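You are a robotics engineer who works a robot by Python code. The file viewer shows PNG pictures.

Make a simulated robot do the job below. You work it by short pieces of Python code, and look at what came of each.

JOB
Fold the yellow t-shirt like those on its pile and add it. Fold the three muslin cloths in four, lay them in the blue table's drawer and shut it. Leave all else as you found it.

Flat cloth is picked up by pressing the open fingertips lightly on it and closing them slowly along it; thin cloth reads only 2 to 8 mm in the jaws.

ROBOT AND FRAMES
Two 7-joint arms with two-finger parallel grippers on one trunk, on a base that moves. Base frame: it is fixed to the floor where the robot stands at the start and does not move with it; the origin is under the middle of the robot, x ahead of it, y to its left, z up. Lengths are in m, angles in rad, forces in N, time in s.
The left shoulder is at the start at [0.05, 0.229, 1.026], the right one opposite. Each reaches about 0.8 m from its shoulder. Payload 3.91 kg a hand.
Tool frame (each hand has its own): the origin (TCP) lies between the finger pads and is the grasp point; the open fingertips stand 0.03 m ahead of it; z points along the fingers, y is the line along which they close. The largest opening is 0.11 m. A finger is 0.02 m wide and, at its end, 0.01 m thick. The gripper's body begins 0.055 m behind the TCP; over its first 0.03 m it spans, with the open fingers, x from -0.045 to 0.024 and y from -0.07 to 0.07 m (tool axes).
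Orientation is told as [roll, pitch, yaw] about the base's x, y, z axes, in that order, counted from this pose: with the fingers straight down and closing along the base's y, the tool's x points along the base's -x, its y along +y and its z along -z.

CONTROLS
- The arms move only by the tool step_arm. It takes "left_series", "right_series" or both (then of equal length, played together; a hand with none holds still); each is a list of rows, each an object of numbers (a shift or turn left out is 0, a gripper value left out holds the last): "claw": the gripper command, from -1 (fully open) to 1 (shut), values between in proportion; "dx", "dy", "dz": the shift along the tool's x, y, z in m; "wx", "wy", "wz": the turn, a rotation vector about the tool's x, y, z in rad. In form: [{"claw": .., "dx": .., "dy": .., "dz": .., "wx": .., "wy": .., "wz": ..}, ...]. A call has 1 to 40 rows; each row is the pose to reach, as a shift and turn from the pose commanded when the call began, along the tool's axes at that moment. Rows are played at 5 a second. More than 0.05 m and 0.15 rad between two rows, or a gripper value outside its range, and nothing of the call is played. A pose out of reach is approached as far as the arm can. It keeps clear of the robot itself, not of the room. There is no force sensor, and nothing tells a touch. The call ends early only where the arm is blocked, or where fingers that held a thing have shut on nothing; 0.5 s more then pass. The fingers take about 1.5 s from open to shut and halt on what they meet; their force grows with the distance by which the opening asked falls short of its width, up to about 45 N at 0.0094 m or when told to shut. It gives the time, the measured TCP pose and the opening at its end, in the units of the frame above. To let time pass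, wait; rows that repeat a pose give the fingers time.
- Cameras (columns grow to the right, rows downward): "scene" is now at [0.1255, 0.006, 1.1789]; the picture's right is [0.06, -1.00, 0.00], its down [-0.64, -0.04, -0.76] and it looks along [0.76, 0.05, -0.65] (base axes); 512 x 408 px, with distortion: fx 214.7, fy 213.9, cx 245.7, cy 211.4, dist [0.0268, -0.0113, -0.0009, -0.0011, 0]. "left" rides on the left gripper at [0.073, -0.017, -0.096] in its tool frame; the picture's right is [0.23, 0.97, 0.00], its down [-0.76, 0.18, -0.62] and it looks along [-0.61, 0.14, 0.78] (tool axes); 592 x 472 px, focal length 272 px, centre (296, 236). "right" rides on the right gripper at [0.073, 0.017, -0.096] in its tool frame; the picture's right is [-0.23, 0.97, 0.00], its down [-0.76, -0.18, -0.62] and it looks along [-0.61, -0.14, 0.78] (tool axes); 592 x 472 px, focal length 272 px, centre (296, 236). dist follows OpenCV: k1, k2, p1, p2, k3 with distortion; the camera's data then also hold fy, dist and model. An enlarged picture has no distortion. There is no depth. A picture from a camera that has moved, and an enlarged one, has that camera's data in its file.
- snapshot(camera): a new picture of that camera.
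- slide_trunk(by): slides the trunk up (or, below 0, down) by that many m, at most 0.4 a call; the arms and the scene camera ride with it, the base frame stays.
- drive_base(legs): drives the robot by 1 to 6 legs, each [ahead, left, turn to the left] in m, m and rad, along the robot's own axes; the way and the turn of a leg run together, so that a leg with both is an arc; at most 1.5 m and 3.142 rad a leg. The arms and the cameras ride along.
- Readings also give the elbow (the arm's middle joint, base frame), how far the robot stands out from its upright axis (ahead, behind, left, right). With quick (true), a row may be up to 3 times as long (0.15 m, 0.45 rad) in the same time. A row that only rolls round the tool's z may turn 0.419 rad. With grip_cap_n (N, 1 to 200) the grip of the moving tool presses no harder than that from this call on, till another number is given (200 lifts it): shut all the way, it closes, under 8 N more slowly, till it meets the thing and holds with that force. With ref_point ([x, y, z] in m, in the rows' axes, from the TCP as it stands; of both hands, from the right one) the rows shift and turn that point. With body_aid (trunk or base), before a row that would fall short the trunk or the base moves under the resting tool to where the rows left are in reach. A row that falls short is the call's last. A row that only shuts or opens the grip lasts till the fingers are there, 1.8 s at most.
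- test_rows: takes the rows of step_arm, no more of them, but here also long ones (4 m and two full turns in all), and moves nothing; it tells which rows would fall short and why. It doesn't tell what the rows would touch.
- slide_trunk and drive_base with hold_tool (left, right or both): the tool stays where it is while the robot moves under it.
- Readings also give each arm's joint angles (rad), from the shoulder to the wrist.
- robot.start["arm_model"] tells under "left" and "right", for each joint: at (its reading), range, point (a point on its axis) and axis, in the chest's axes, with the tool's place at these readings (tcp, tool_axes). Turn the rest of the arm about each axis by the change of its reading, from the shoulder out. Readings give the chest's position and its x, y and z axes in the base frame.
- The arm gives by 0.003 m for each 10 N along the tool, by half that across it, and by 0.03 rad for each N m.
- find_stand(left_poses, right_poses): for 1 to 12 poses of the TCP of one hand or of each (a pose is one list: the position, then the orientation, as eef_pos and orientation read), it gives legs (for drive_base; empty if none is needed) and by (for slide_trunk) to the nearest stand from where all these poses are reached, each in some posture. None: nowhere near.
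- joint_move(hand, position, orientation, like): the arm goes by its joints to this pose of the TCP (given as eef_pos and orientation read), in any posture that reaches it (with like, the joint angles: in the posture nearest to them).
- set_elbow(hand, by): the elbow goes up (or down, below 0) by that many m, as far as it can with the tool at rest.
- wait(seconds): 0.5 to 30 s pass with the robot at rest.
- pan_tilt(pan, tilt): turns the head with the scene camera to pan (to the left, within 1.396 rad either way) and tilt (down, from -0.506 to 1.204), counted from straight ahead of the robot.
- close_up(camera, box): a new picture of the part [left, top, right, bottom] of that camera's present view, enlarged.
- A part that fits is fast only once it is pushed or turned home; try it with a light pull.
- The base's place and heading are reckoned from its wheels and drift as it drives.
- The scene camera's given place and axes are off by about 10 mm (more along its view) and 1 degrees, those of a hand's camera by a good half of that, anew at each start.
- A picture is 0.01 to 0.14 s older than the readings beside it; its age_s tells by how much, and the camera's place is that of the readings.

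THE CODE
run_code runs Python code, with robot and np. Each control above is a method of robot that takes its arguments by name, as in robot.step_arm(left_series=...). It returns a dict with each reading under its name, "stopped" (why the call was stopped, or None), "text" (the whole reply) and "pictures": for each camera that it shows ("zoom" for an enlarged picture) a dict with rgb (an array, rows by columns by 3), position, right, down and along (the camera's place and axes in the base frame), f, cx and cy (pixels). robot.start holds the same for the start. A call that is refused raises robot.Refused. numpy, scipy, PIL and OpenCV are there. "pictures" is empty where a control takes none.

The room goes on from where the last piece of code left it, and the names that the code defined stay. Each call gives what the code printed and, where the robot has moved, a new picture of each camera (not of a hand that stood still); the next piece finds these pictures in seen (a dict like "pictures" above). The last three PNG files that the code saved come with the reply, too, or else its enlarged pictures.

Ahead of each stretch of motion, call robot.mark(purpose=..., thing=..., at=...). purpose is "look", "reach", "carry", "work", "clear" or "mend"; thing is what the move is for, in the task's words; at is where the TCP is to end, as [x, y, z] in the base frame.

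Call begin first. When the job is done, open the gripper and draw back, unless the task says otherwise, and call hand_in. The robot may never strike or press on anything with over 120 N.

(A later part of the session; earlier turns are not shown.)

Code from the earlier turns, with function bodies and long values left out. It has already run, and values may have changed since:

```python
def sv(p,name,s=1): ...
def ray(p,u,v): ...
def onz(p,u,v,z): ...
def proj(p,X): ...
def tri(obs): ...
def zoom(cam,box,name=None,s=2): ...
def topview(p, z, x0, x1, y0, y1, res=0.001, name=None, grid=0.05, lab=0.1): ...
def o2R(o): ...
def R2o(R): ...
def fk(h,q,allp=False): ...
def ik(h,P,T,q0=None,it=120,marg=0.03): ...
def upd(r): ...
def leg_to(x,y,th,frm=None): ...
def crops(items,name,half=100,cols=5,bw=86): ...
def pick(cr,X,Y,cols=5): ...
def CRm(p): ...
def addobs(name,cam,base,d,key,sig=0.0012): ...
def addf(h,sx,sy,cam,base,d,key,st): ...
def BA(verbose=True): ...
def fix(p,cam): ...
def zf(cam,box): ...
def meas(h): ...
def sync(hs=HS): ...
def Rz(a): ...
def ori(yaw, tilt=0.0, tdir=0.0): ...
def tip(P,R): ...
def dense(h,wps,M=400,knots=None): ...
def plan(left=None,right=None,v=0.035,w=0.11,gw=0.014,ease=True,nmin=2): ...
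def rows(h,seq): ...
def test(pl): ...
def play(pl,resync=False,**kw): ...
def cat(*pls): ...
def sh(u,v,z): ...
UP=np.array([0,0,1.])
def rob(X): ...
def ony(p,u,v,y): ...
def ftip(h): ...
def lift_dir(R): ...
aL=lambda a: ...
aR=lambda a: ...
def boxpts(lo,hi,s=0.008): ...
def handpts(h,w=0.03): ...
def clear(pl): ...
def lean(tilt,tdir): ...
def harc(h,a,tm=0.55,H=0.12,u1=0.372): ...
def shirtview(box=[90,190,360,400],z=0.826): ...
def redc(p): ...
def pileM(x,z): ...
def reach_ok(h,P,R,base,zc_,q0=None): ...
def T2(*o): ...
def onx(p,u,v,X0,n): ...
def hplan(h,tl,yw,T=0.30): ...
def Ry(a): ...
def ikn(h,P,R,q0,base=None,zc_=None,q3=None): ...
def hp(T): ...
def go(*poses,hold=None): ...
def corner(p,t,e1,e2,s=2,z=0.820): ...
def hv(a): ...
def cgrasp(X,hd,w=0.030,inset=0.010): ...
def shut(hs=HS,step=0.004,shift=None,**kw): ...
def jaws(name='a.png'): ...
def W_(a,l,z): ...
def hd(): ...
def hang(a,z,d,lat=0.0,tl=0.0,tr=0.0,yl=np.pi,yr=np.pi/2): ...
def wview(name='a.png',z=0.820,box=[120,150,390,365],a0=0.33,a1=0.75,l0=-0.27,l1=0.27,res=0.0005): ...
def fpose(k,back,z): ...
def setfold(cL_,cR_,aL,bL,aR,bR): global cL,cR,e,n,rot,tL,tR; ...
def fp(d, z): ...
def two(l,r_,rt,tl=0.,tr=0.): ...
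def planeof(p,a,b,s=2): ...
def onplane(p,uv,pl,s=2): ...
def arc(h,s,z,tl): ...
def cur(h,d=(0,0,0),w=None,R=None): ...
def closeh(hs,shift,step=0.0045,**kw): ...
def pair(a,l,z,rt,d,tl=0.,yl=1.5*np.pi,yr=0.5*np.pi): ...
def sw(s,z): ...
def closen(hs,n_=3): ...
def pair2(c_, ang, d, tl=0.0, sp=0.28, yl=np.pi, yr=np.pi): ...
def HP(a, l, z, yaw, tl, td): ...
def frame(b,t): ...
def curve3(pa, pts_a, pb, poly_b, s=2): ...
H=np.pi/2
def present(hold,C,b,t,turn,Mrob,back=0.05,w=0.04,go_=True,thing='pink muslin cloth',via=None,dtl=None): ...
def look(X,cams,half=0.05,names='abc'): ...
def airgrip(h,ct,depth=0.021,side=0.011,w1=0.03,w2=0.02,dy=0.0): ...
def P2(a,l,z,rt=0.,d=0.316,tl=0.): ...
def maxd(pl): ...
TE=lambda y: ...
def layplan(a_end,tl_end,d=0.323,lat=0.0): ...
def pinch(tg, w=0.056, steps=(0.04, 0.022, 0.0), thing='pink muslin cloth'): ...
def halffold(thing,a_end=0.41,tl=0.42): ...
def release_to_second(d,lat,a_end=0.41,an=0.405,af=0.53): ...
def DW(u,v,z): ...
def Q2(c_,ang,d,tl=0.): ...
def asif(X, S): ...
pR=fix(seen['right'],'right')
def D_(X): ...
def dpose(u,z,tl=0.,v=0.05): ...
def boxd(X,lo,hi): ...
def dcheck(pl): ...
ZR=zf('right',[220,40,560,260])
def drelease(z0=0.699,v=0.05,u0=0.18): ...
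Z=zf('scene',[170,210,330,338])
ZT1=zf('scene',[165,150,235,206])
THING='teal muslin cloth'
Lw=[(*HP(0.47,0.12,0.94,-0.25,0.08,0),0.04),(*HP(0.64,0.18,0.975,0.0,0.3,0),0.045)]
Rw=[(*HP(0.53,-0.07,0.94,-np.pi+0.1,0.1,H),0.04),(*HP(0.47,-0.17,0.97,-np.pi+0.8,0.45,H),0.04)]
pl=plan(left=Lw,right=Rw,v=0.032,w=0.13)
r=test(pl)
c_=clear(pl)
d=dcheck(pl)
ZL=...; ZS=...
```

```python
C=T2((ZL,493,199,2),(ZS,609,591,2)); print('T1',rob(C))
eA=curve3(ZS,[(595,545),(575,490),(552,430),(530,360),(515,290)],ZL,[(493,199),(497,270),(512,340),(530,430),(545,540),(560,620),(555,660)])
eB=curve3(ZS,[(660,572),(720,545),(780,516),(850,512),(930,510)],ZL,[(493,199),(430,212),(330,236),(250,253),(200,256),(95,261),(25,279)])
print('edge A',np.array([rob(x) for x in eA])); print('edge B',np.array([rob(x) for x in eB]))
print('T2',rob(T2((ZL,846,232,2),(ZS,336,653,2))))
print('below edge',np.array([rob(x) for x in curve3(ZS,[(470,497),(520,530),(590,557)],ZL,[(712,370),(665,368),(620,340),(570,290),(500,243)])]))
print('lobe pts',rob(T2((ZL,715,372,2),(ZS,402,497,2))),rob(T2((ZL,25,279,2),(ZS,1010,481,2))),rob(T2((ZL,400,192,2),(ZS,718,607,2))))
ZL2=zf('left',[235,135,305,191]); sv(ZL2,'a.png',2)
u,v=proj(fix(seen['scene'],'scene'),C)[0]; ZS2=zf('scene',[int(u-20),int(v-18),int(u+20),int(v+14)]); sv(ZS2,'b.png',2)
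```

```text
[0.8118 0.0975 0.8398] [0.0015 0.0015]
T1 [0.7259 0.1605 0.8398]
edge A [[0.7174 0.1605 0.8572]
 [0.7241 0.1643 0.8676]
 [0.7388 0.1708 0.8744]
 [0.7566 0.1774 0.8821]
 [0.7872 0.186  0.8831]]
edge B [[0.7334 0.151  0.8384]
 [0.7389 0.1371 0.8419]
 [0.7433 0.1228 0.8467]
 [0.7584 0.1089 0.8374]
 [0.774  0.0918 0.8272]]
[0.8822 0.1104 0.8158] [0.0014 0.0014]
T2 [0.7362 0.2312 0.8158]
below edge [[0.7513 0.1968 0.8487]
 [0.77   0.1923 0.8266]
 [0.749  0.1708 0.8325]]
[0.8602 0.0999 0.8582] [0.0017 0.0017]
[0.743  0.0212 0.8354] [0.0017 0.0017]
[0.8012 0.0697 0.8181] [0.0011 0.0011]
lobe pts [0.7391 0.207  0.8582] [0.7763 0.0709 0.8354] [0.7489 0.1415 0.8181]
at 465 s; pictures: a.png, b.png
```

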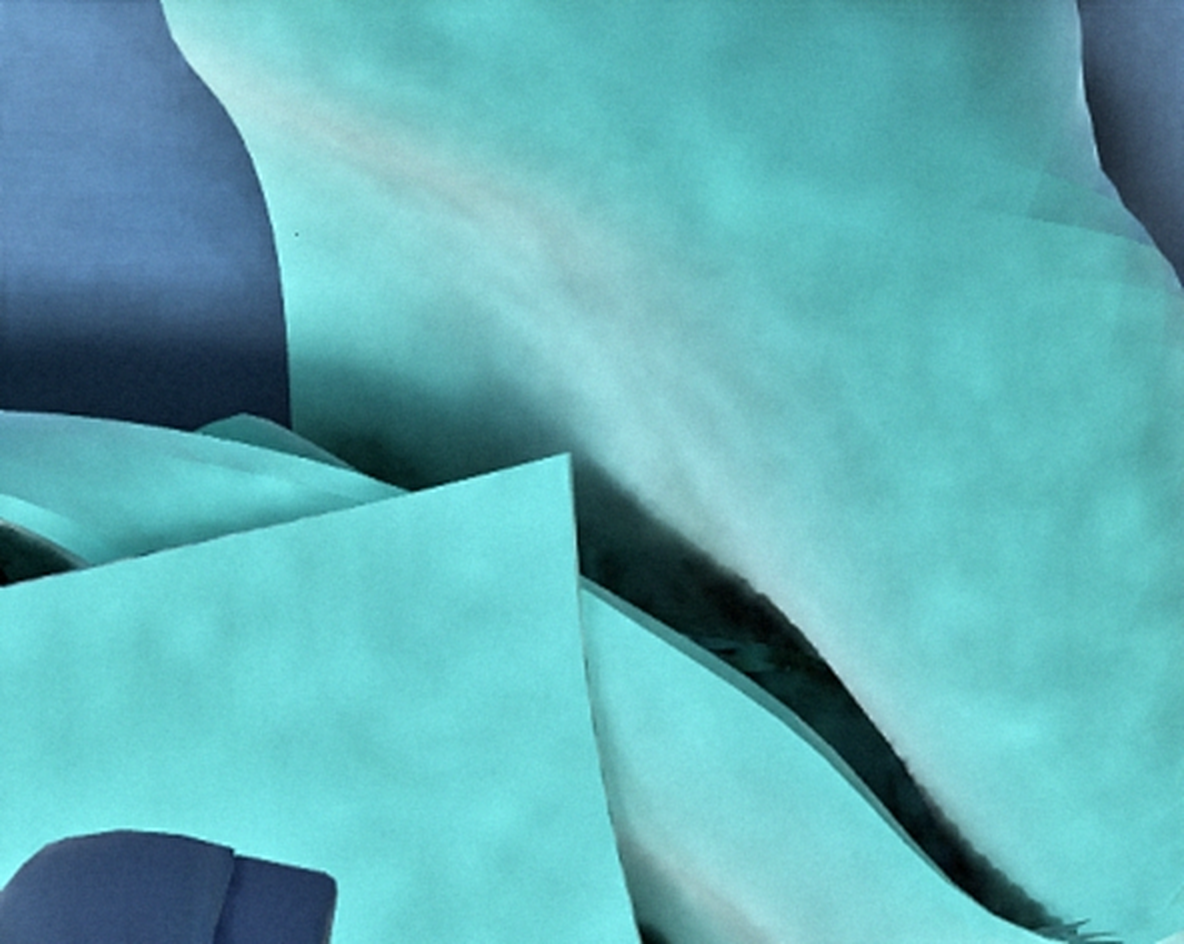

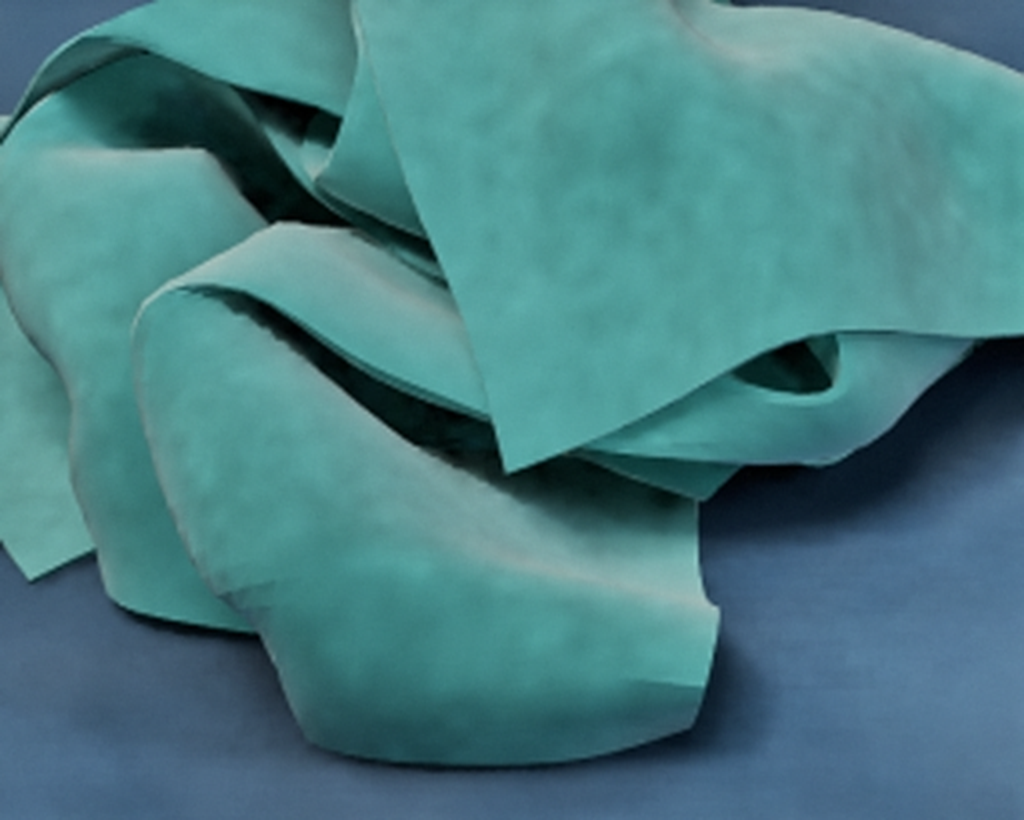

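```python
sv(pR['rgb'][0:110,0:190],'a.png',6)
for z in(0.84,0.85,0.86,0.87): print(z,rob(onz(ZL,493/2,199/2,z)),proj(pR,onz(ZL,493/2,199/2,z))*6)
```

```text
0.84 [0.7271 0.1594 0.84  ] [[599.964  169.2412]]
0.85 [0.7183 0.1594 0.85  ] [[617.9067 228.1615]]
0.86 [0.7095 0.1595 0.86  ] [[636.3428 288.7021]]
0.87 [0.7006 0.1596 0.87  ] [[655.2929 350.9308]]
at 465 s; pictures: a.png
```

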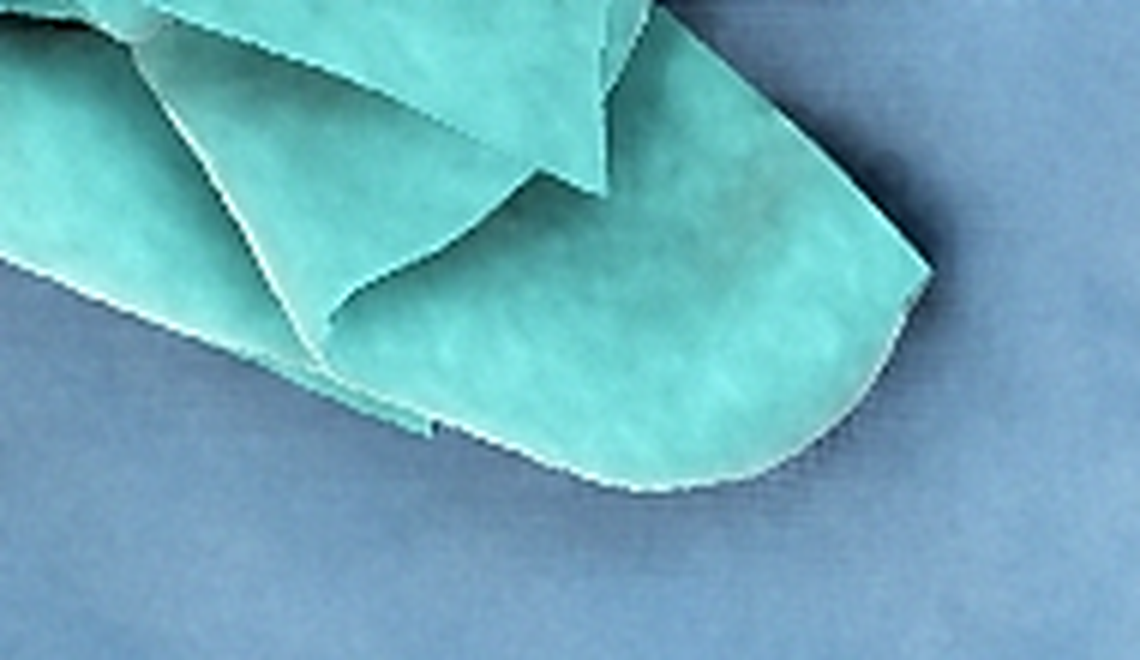

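```python
pR2=dict(pR); 
def S3(pts): return [(u/3,v/3) for u,v in pts]
C=T2((ZL,493,199,2),(ZS,609,591,2),(pR,604,193,6)); print('T1',rob(C))
eA=curve3(pR,S3([(540,168),(400,100),(280,50),(165,5)]),ZL,[(493,199),(497,270),(512,340),(530,430),(545,540),(560,620),(555,660)])
eB=curve3(pR,S3([(604,100),(607,5)]),ZL,[(493,199),(430,212),(330,236),(250,253),(200,256),(95,261),(25,279)])
lo=curve3(pR,S3([(330,320),(380,280),(450,240),(535,172),(610,90),(645,10)]),ZL,[(712,370),(665,368),(620,340),(570,290),(500,243),(432,210),(380,192),(310,183)])
for nm,a in(('A',eA),('B',eB),('lower edge',lo)): print(nm,np.array([rob(x) for x in a]))
fold=curve3(pR,S3([(320,365),(250,245),(180,125),(135,55)]),ZL,[(730,340),(712,380),(680,400),(640,437),(600,437)])
print('lower fold',np.array([rob(x) for x in fold]))
```

```text
[0.8115 0.0987 0.8411] [0.0016 0.0015 0.0006]
T1 [0.7247 0.1606 0.8411]
A [[0.7292 0.1615 0.8507]
 [0.7435 0.1671 0.8567]
 [0.7539 0.172  0.8627]
 [0.7627 0.176  0.8691]]
B [[0.7301 0.1493 0.8432]
 [0.7339 0.1365 0.848 ]]
lower edge [[0.7336 0.1973 0.866 ]
 [0.7322 0.1874 0.864 ]
 [0.7308 0.1779 0.8569]
 [0.7301 0.1636 0.8486]
 [0.7304 0.1477 0.8425]
 [0.7341 0.1368 0.8372]]
lower fold [[0.7198 0.1834 0.898 ]
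 [0.749  0.203  0.8568]
 [0.7652 0.2006 0.8491]
 [0.7739 0.1986 0.8465]]
at 465 s; pictures: none, as the robot has not moved
```

```python
ah=0.37; Rt=ori(hd()+H+ah,0.53,hd()+ah)
fw=hv(hd()+ah); rt_=hv(hd()+ah-H)
G=C+0.012*rt_+0.005*fw; G[2]=0.846; print(rob(G))
pre=G-0.04*Rt[:,2]+0.012*UP
pl=plan(left=[(tip(pre,Rt),Rt,0.032)],v=0.025,w=0.13); r=test(pl); dcheck(pl)
pl_=plan(left=[(tip(pre,Rt),Rt,0.032),(tip(G+0.01*fw,Rt),Rt,0.032)],v=0.025,w=0.13); r2=test(pl_)
if 'every row' in r['text'] and 'every row' in r2['text']:
    play(pl); ZL,ZS=look(C,['left','scene'],half=0.05)
```

```text
[0.7337 0.1512 0.846 ]
17 rows: every row is in reach
{'table': np.float64(0.059), 'front': np.float64(0.333), 'near': np.float64(0.254), 'far': np.float64(0.138), 'floor': np.float64(0.193)}
19 rows: every row is in reach
left pos [0.7825 0.1149 0.9162] err [-0.0003  0.0005 -0.0022] rot [ 0.0091 -0.0016 -0.0048] w 0.033 q [1.621, 0.173, -1.84, 0.817, -1.831, 1.159, -0.449] elb [0.7899, 0.4769, 1.1222]
t 469.2 chest [0.4266, 0.7341, 1.1116]
at 469 s; pictures: scene, left, a.png, b.png
```

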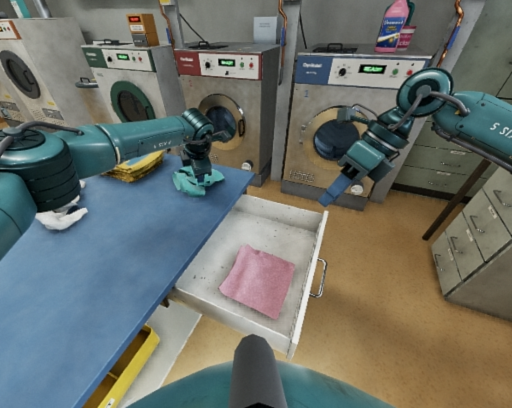

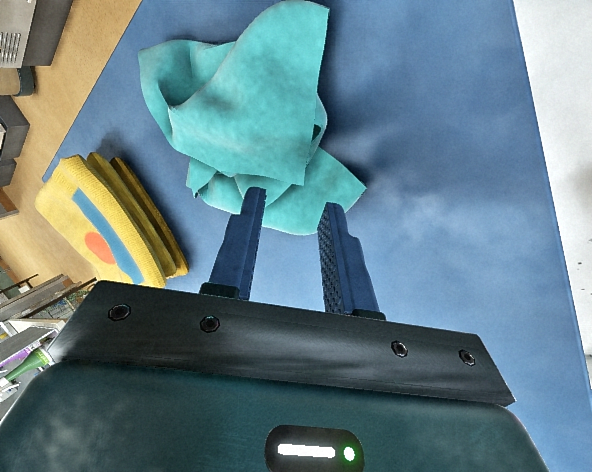

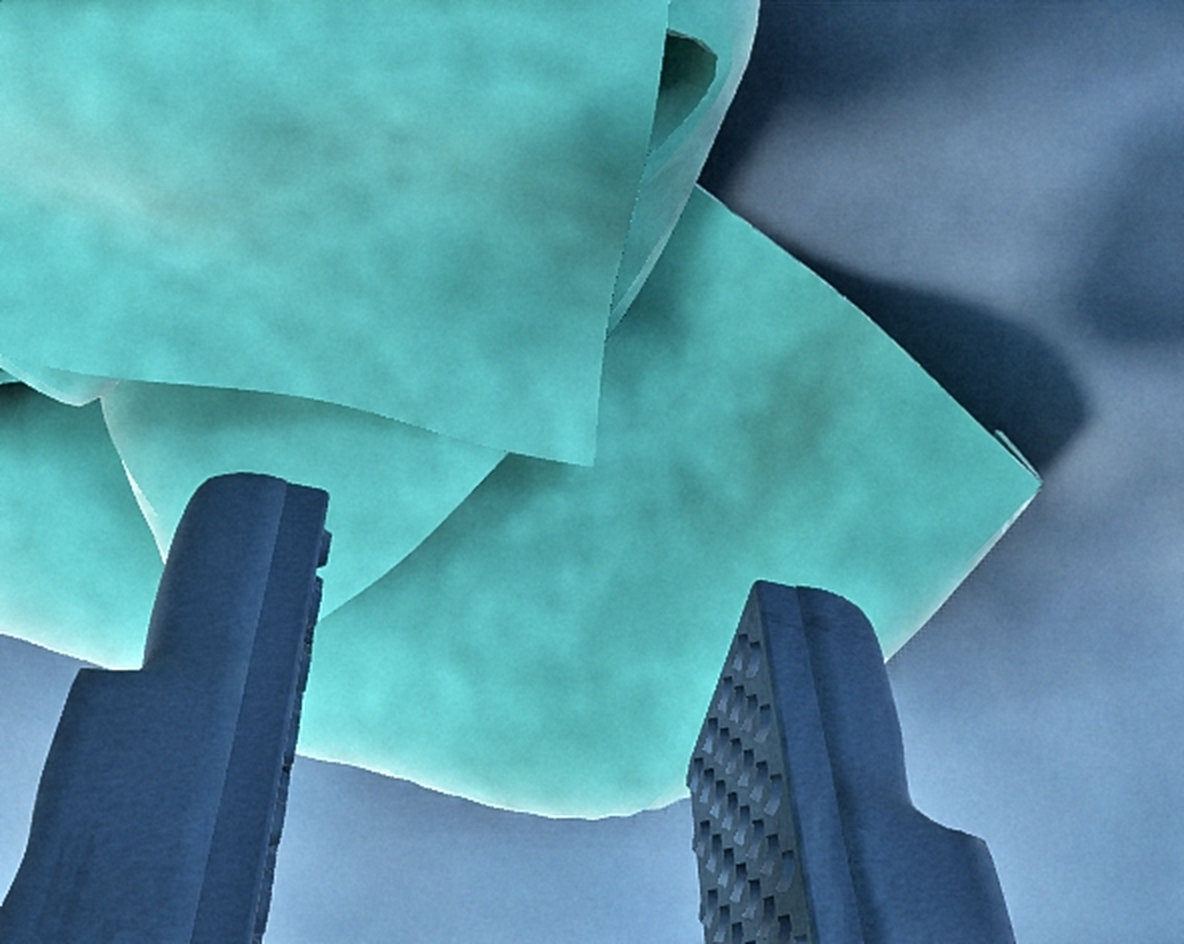

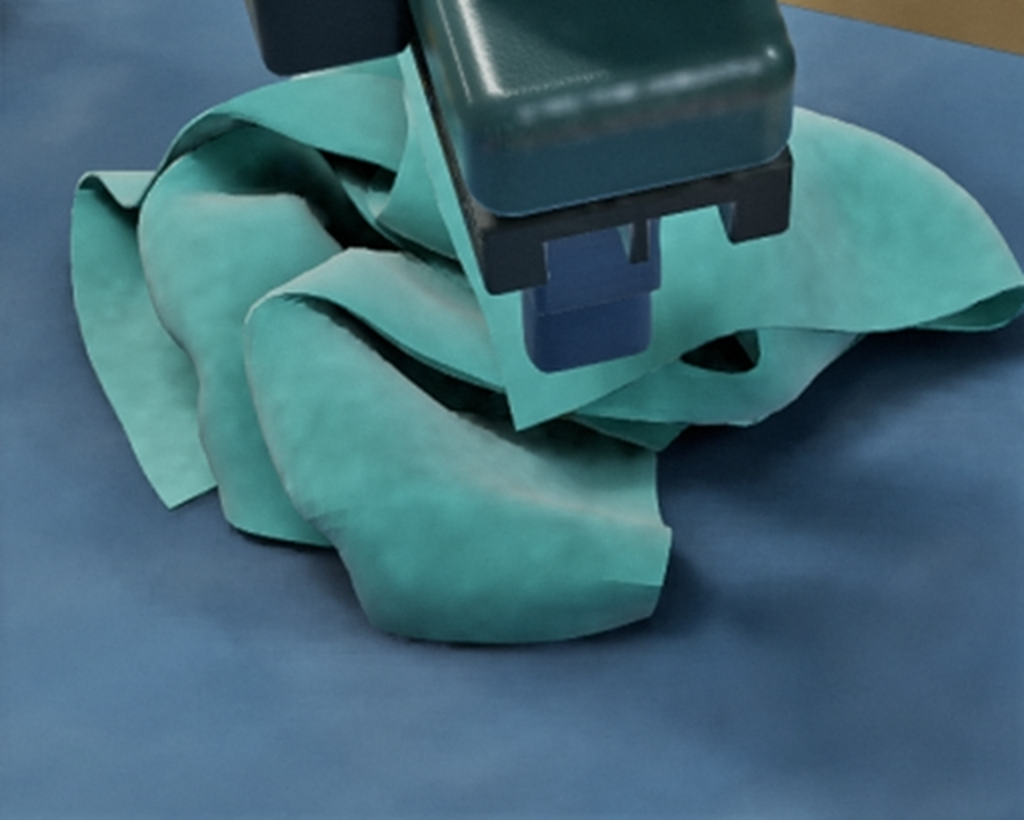

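```python
Pt=T2((ZL,1040,485,2),(ZS,670,530,2),(pR,932,270,6)); print('lobe end',rob(Pt))
e1=curve3(ZL,[(700,186),(780,245),(850,302),(920,368),(990,437)],ZS,[(657,450),(657,490),(660,515),(670,530)])
print(np.array([rob(x) for x in e1]))
for uv in[(960,585),(880,668),(700,795),(590,818)]: print(uv,[rob(onz(ZL,uv[0]/2,uv[1]/2,z)).round(3) for z in(0.825,0.835)])
for uv in[(655,615),(600,637),(540,643),(390,635)]: print(uv,rob(onz(ZS,uv[0]/2,uv[1]/2,0.822)).round(3))
print('ridge',rob(T2((ZL,790,420,2),(ZS,520,495,2))))
```

```text
[0.7696 0.1213 0.8403] [0.0022 0.0011 0.0023]
lobe end [0.6899 0.1281 0.8403]
[[0.7397 0.1405 0.817 ]
 [0.7288 0.1386 0.8174]
 [0.7185 0.1355 0.8219]
 [0.7081 0.1325 0.8281]
 [0.6982 0.1298 0.8351]]
(960, 585) [array([0.689, 0.148, 0.825]), array([0.69 , 0.143, 0.835])]
(880, 668) [array([0.689, 0.162, 0.825]), array([0.689, 0.156, 0.835])]
(700, 795) [array([0.692, 0.193, 0.825]), array([0.692, 0.185, 0.835])]
(590, 818) [array([0.7  , 0.209, 0.825]), array([0.7  , 0.2  , 0.835])]
(655, 615) [0.691 0.134 0.822]
(600, 637) [0.685 0.143 0.822]
(540, 643) [0.684 0.154 0.822]
(390, 635) [0.687 0.181 0.822]
[0.8031 0.1056 0.8275] [0.0068 0.0068]
ridge [0.7155 0.1547 0.8275]
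at 469 s; pictures: none, as the robot has not moved
```

```python
for tl in(0.15,0.22,0.3,0.38):
    Rt=ori(hd()+H+0.05,tl,hd()+0.05); G=W_(0.696,0.144,0.8215+0.027*np.sin(tl))
    pl=plan(left=[(tip(G-0.03*Rt[:,2],Rt),Rt,0.034),(tip(G,Rt),Rt,0.034)],v=0.016); r=test(pl)
    if 'every row' in r['text']: break
print(tl,rob(G)); dcheck(pl)
if 'every row' in r['text']:
    robot.mark(purpose='reach',thing=THING,at=list(tip(G,Rt))); play(pl)
    G2=W_(0.694,0.144,0.8235)
    play({'left':[(tip((G+G2)/2,Rt),Rt,0.016),(tip(G2,Rt),Rt,0.0)]}); jaws()
```

```text
8 rows: left hand would fall short: row 6, 7, 8 (row 6: the arm is stretched; short by 0.012 m and 0.035 rad; no clear posture reaches the last pose from here; it does with the base 0.1 m ahead and 0.0 to the left; it does with the tool turned by [-0.489, -0.192, 0.0] rad about the base axes; with body_aid the robot looks for a place from which the rows are in reach)
8 rows: every row is in reach
0.22 [0.696  0.144  0.8274]
{'table': np.float64(0.002), 'front': np.float64(0.316), 'near': np.float64(0.226), 'far': np.float64(0.091), 'floor': np.float64(0.136)}
left pos [0.7843 0.1272 0.8551] err [ 0.      0.0005 -0.0016] rot [ 0.0058 -0.001  -0.0018] w 0.033 q [1.471, 0.012, -1.696, 0.311, -1.56, 1.237, -1.203] elb [0.742, 0.4621, 1.079]
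t 471.4 chest [0.4267, 0.7342, 1.1116]
left pos [0.7834 0.1286 0.8517] err [-0.0002 -0.     -0.0011] rot [ 0.0048 -0.0013 -0.0018] w 0.002 q [1.47, 0.035, -1.702, 0.358, -1.567, 1.23, -1.176] elb [0.7489, 0.4641, 1.0779]
t 472.1 chest [0.4266, 0.7342, 1.1116]
at 472 s; pictures: scene, left, a.png
```

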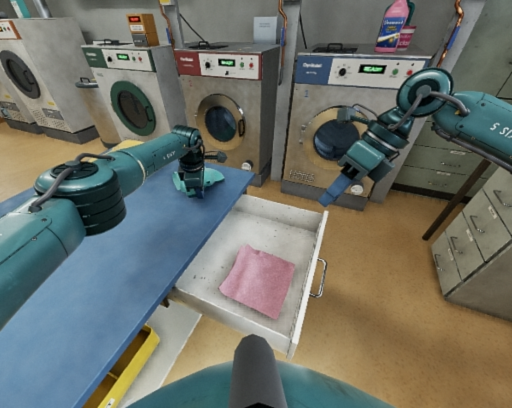

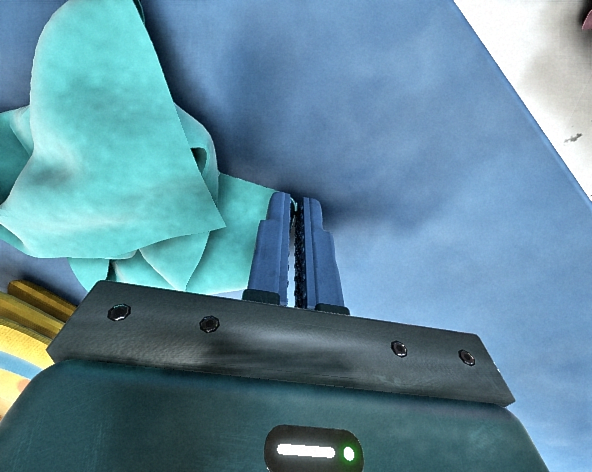

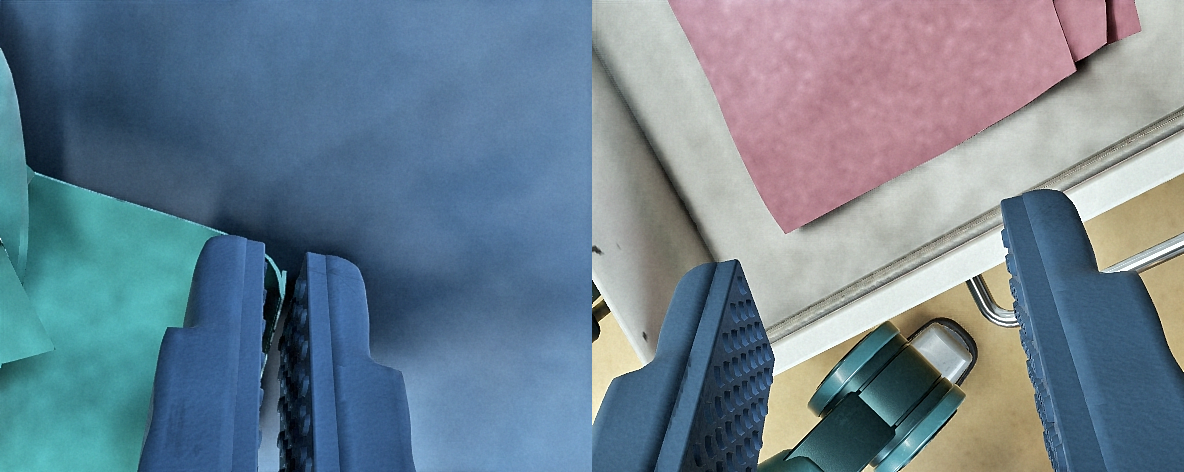

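```python
SW=(0.42,0.78,-0.088)
robot.mark(purpose='carry',thing=THING,at=[0.90,0.78,1.3])
upd(robot.slide_trunk(by=0.125)); sync()
Lw=[(*HP(0.66,0.14,1.08,H+0.05,0.22,0.0),0.0),(*HP(0.56,0.10,1.21,H+0.02,0.25,-0.8),0.0),(*HP(0.49,0.05,1.275,H,0.35,-H),0.0)]
Rw=[(*HP(0.47,-0.17,1.09,-np.pi+1.0,0.65,H),0.04),(*HP(0.47,-0.165,1.08,-np.pi+1.3,0.95,H),0.04),(*HP(0.47,-0.16,1.07,-H,1.2,H),0.04)]
pl=plan(left=Lw,right=Rw,v=0.03,w=0.12); r=test(pl); c_=clear(pl)
if 'every row' in r['text'] and c_>0.02:
    play(pl); Z=zf('scene',[160,110,360,310]); sv(Z,'b.png',2)
```

```text
16 rows: every row is in reach
hand-hand min 0.234 (end 0.280), lowest body z 1.024
left pos [0.6416 0.2898 1.3049] err [-0.      0.0006  0.0017] rot [-0.0015 -0.0015 -0.0031] w 0.0018 q [1.974, 0.419, -1.389, 1.274, -1.093, 1.707, -0.564] elb [0.847, 0.541, 1.3541]
right pos [0.3996 0.2292 1.0818] err [-0.0004  0.0003  0.0009] rot [ 0.002  -0.0036 -0.0023] w 0.0403 q [0.88, 1.009, -0.892, 1.618, -0.784, 1.164, -1.309] elb [0.031, 0.396, 1.132]
t 478.0 chest [0.4266, 0.7341, 1.2364]
at 478 s; pictures: scene, right, left, b.png
```

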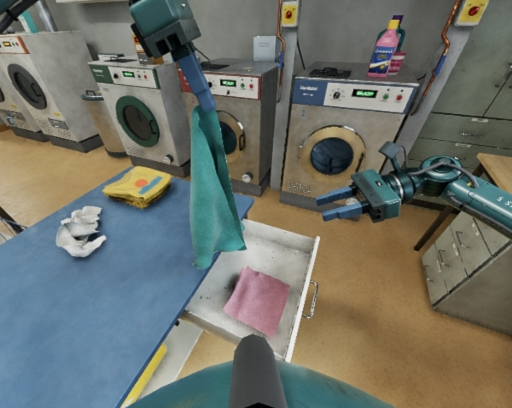

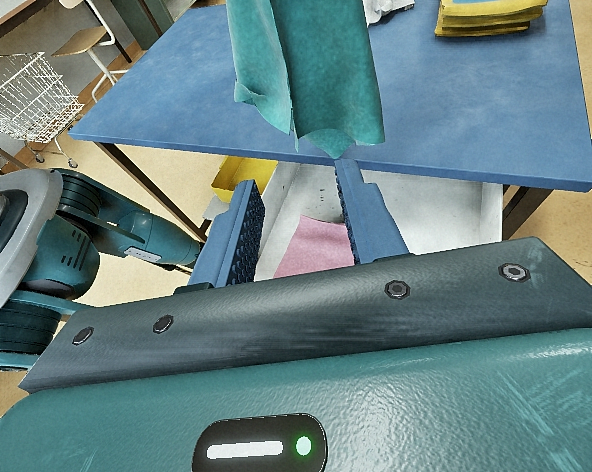

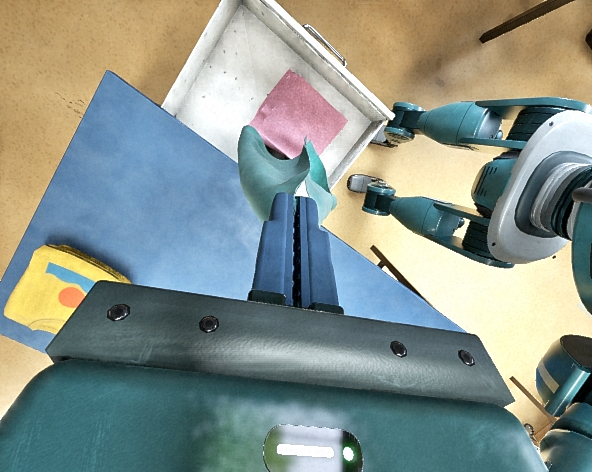

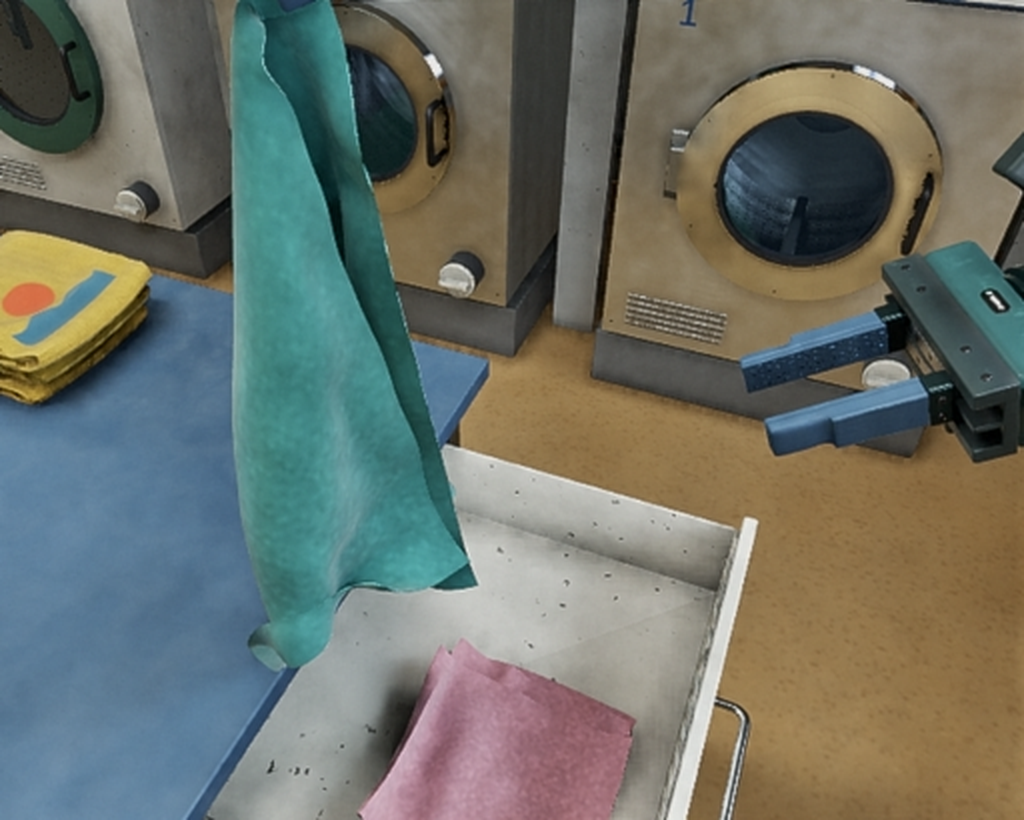

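```python
ZS0=zf('scene',[170,85,245,145]); ZS=zf('scene',[170,205,265,281]); sv(np.hstack([ZS0['rgb'][:405],ZS['rgb'][:405]]),'b.png',1.5)
ZR=zf('right',[205,15,405,175]); sv(ZR,'a.png',2)
ZL=zf('left',[215,110,365,230]); sv(ZL,'c.png',2)
```

```text
at 481 s; pictures: b.png, a.png, c.png
```

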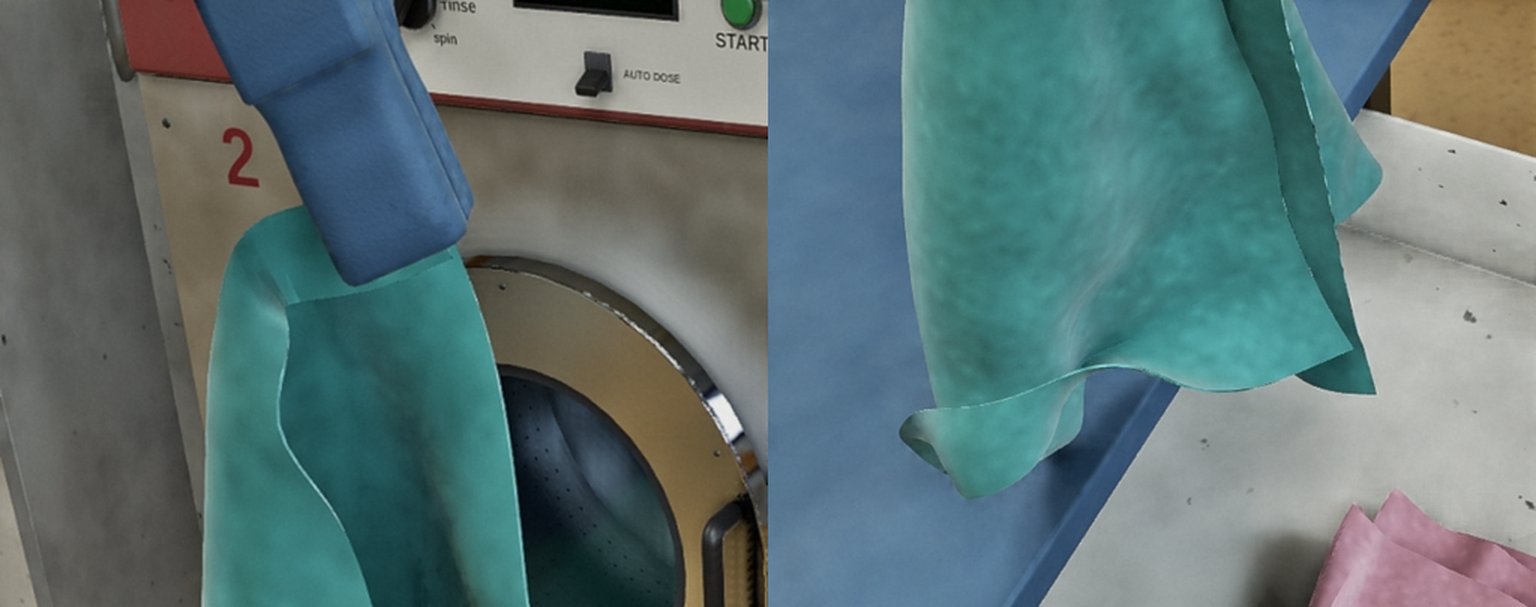

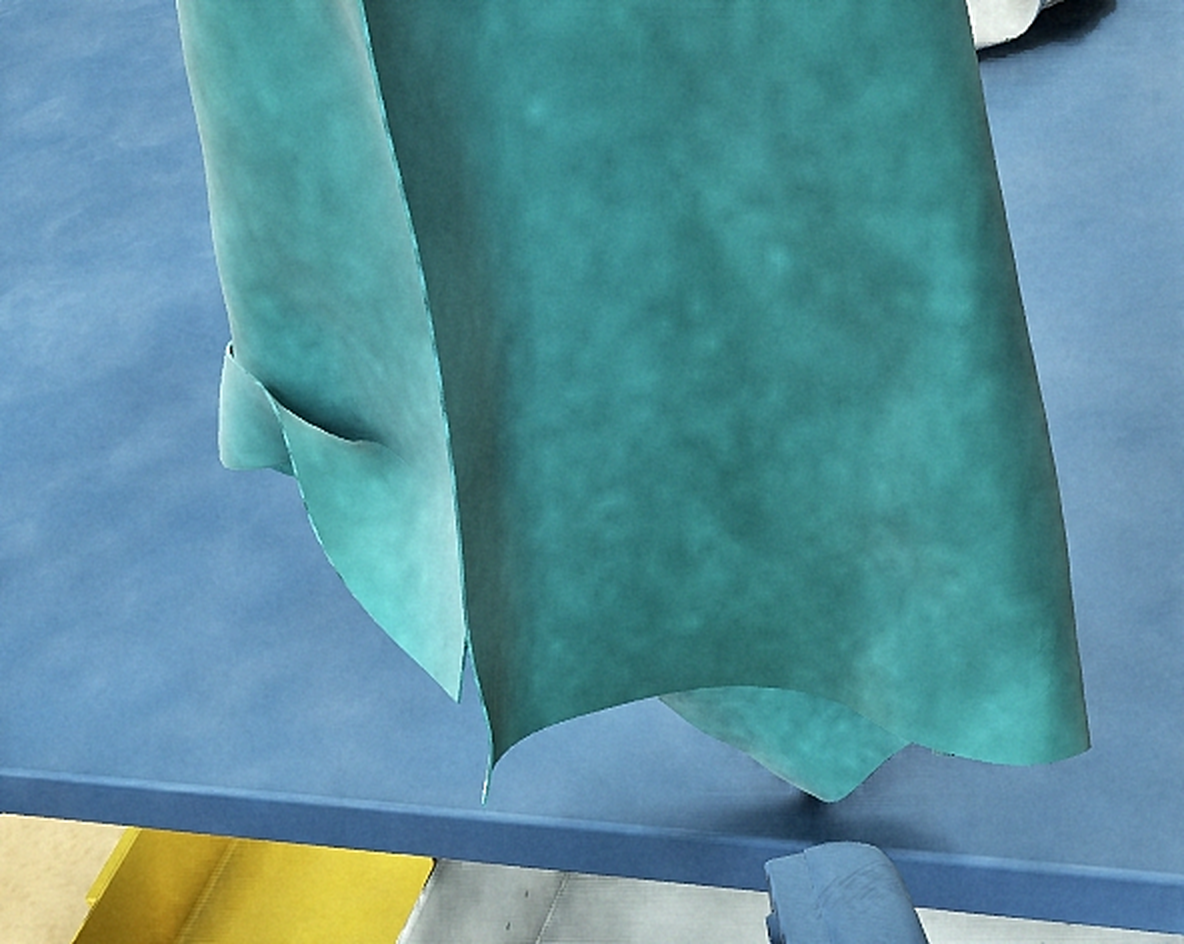

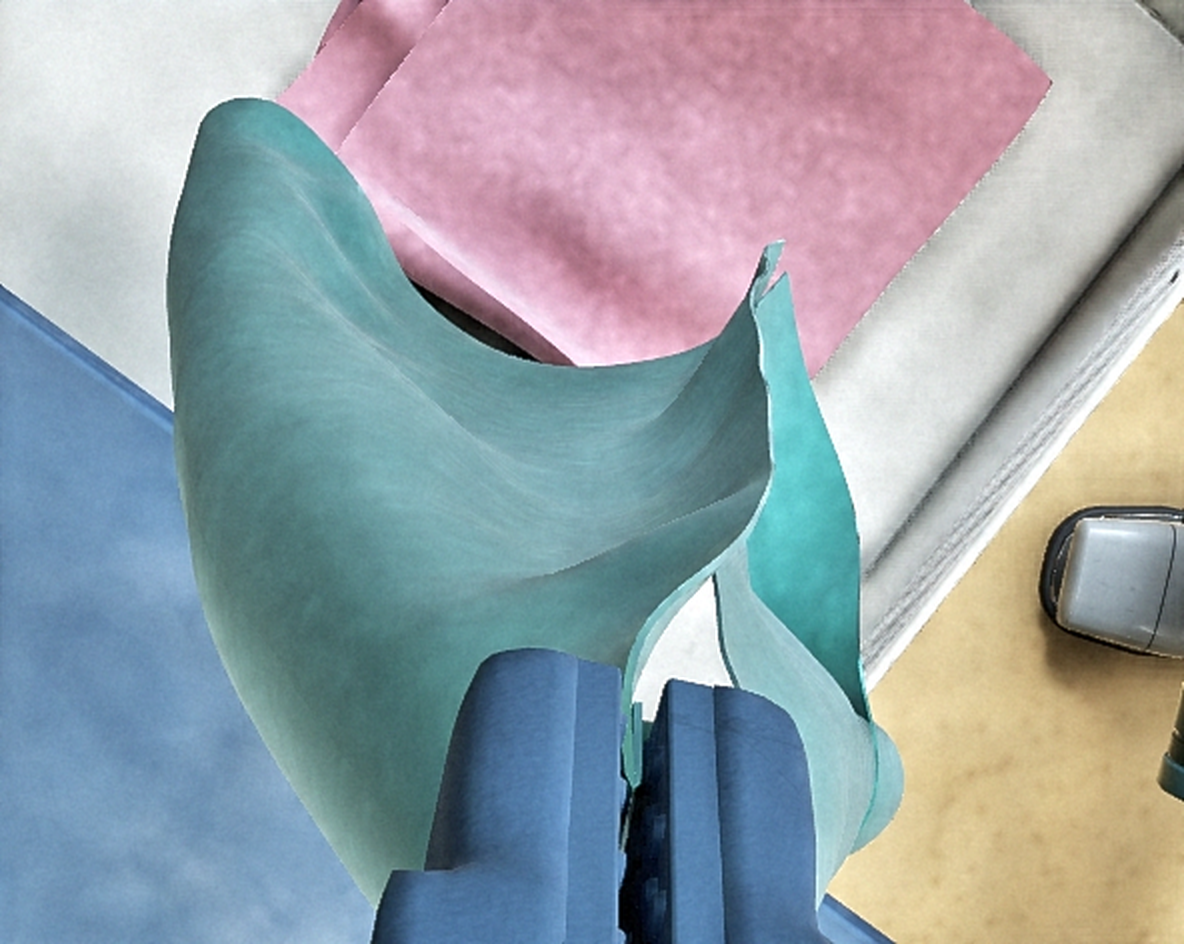

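```python
B=T2((ZR,484,803,2),(ZS,1376-768,394,1.5),(ZL,778,242,2)); D=T2((ZR,459,701,2),(ZS,1353-768,350,1.5),(ZL,786,272,2))
print('B',rob(B),np.linalg.norm(B-ftip('left')),'D',rob(D),np.linalg.norm(D-ftip('left')))
for z in(0.82,0.84,0.86): print(rob(onz(ZR,833/2,802/2,z)))
print(rob(T2((ZR,225,468,2),(ZS,970-768,498,1.5))),rob(T2((ZR,1088,748,2),(ZS,1382-768,178,1.5))))
```

```text
[0.5711 0.3142 0.9554] [0.0004 0.0004 0.0004]
[0.577  0.3159 0.9762] [0.0005 0.0005 0.0005]
B [0.4437 0.0015 0.9554] 0.32654189432167163 D [0.444  0.0076 0.9762] 0.30525829364124096
[0.5273 0.1208 0.82  ]
[0.5249 0.0998 0.84  ]
[0.5224 0.0789 0.86  ]
[0.6601 0.396  0.9755] [0.0023 0.0023]
[0.6071 0.2004 0.931 ] [0.0036 0.0036]
[0.3947 0.1119 0.9755] [ 0.5631 -0.0008  0.931 ]
at 481 s; pictures: none, as the robot has not moved
```

```python
Rw_=Rz(hd())
def Sx(pts,k=2/1.5,dx=768): return [((u-dx)*k,v*k) for u,v in pts]
bo_=curve3(ZS,Sx([(1350,393),(1320,387),(1296,376)]),ZR,[(484,803),(488,775),(497,760),(520,738),(570,718),(660,696)])
up_=curve3(ZS,Sx([(1362,345),(1347,280),(1335,210),(1318,140)]),ZR,[(484,803),(492,755),(480,700),(468,640),(458,500),(440,380),(420,260)])
db=curve3(ZS,Sx([(1320,364),(1280,380),(1235,390),(1180,380)]),ZR,[(459,701),(410,655),(355,600),(320,545),(298,480),(275,400)])
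print('bottom',(bo_-B)@Rw_); print('up',(up_-B)@Rw_); print('D bottom',(db-B)@Rw_)
```

```text
bottom [[ 0.0012  0.0078 -0.0002]
 [ 0.0056  0.017  -0.0027]
 [ 0.0127  0.0246 -0.0061]]
up [[0.0046 0.0037 0.0184]
 [0.0079 0.0075 0.0441]
 [0.0122 0.0101 0.0691]
 [0.0149 0.0139 0.0941]]
D bottom [[-0.0066  0.0159  0.0241]
 [-0.0128  0.0273  0.0251]
 [-0.0198  0.0395  0.03  ]
 [-0.024   0.0538  0.0407]]
at 481 s; pictures: none, as the robot has not moved
```

```python
Rg=frame(Rw_@np.array([0.25,0.96,-0.14]),Rw_@np.array([0.2,0.18,0.96]))
pre=B-0.05*Rg[:,2]+0.008*Rg[:,0]
pl=plan(right=[(tip(pre-0.05*Rg[:,2]+0.02*UP,Rg),Rg,0.036),(tip(pre,Rg),Rg,0.034)],v=0.025,w=0.11); r=test(pl); c_=clear(pl); d=dcheck(pl)
if 'every row' in r['text'] and c_>0.02 and d>0.02:
    robot.mark(purpose='reach',thing=THING,at=list(tip(B+0.02*Rg[:,2],Rg))); play(pl)
    ZR,ZS=look(B,['right','scene'],half=0.045)
```

```text
9 rows: every row is in reach
hand-hand min 0.273 (end 0.273), lowest body z 0.928
{'table': np.float64(0.219), 'front': np.float64(0.139), 'near': np.float64(0.184), 'far': np.float64(0.243), 'floor': np.float64(0.243)}
right pos [0.4942 0.3084 0.9761] err [0.0009 0.0008 0.0017] rot [-0.0012 -0.0044  0.0037] w 0.0343 q [0.494, 0.866, -0.974, 1.826, -0.723, 0.515, -1.454] elb [0.047, 0.4371, 1.054]
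t 483.1 chest [0.4266, 0.7342, 1.237]
at 483 s; pictures: scene, right, a.png, b.png
```

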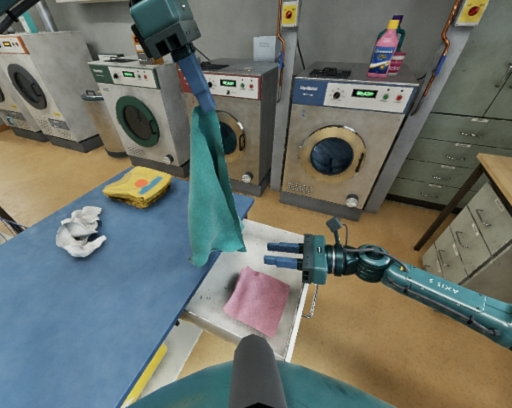

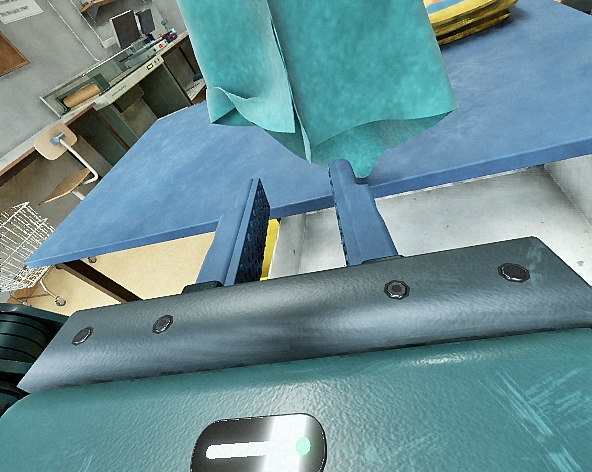

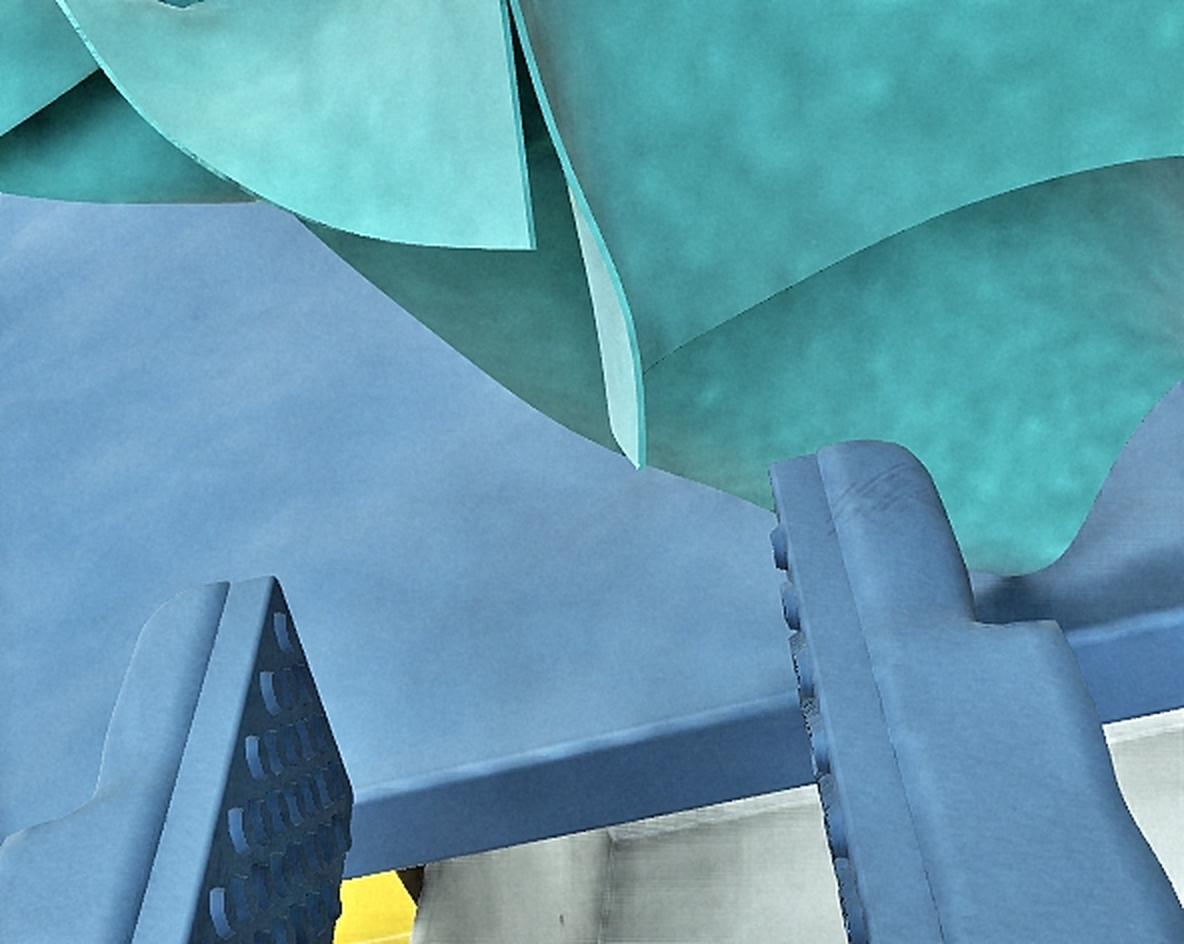

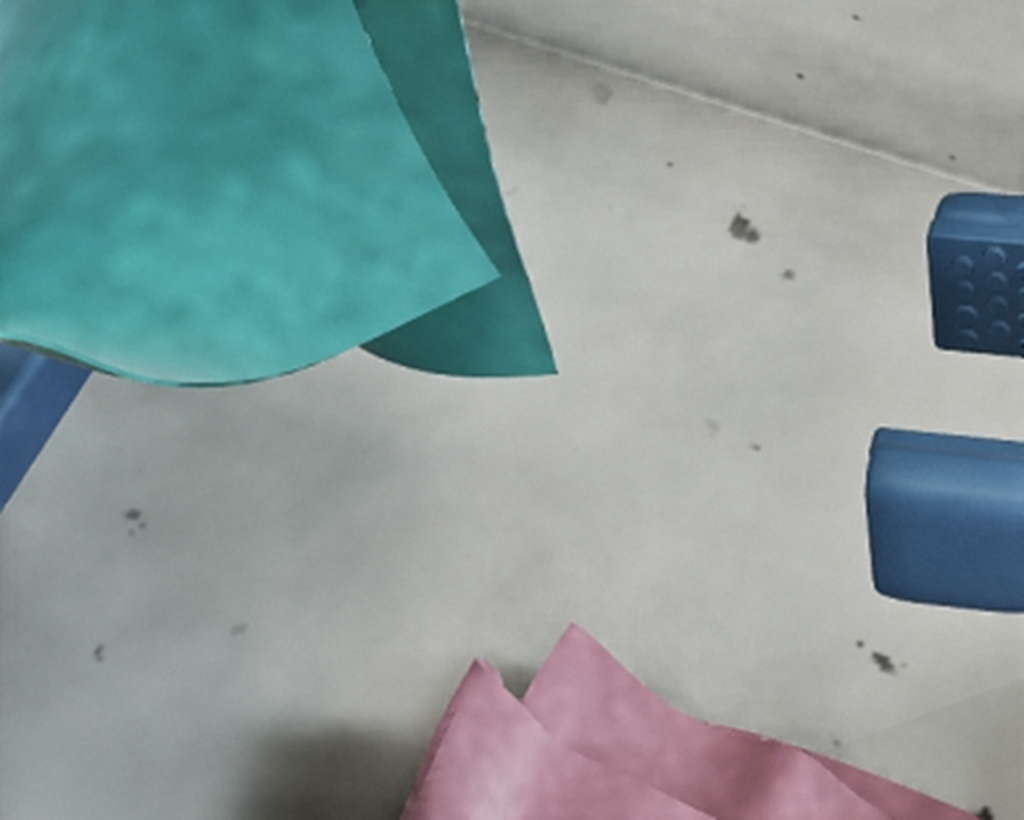

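```python
P,R=meas('right')
B=T2((ZR,639,468,2),(ZS,558,373,2)); D=T2((ZR,536,249,2),(ZS,500,275,2))
ct=R.T@(B-P); print(ct,R.T@(D-P))
if abs(ct[0]+0.008)<0.008 and abs(ct[1])<0.01 and abs(ct[2]-0.08)<0.012: airgrip('right',ct,depth=0.021,side=0.007,w1=0.026,w2=0.02)
```

```text
[0.5684 0.3091 0.957 ] [0.0006 0.0006]
[0.5753 0.3114 0.9773] [0.0007 0.0007]
[-0.0081  0.006   0.076 ] [0.0125 0.0011 0.0802]
6 rows: every row is in reach
hand-hand min 0.240 (end 0.240), lowest body z 0.917
right pos [0.5602 0.3072 0.9651] err [0.0006 0.0008 0.002 ] rot [ 0.0064 -0.0048  0.0031] w 0.0018 q [0.607, 0.682, -1.089, 1.71, -0.819, 0.436, -1.374] elb [0.1011, 0.4129, 1.0359]
t 485.3 chest [0.4266, 0.7342, 1.237]
at 486 s; pictures: scene, right, a.png
```

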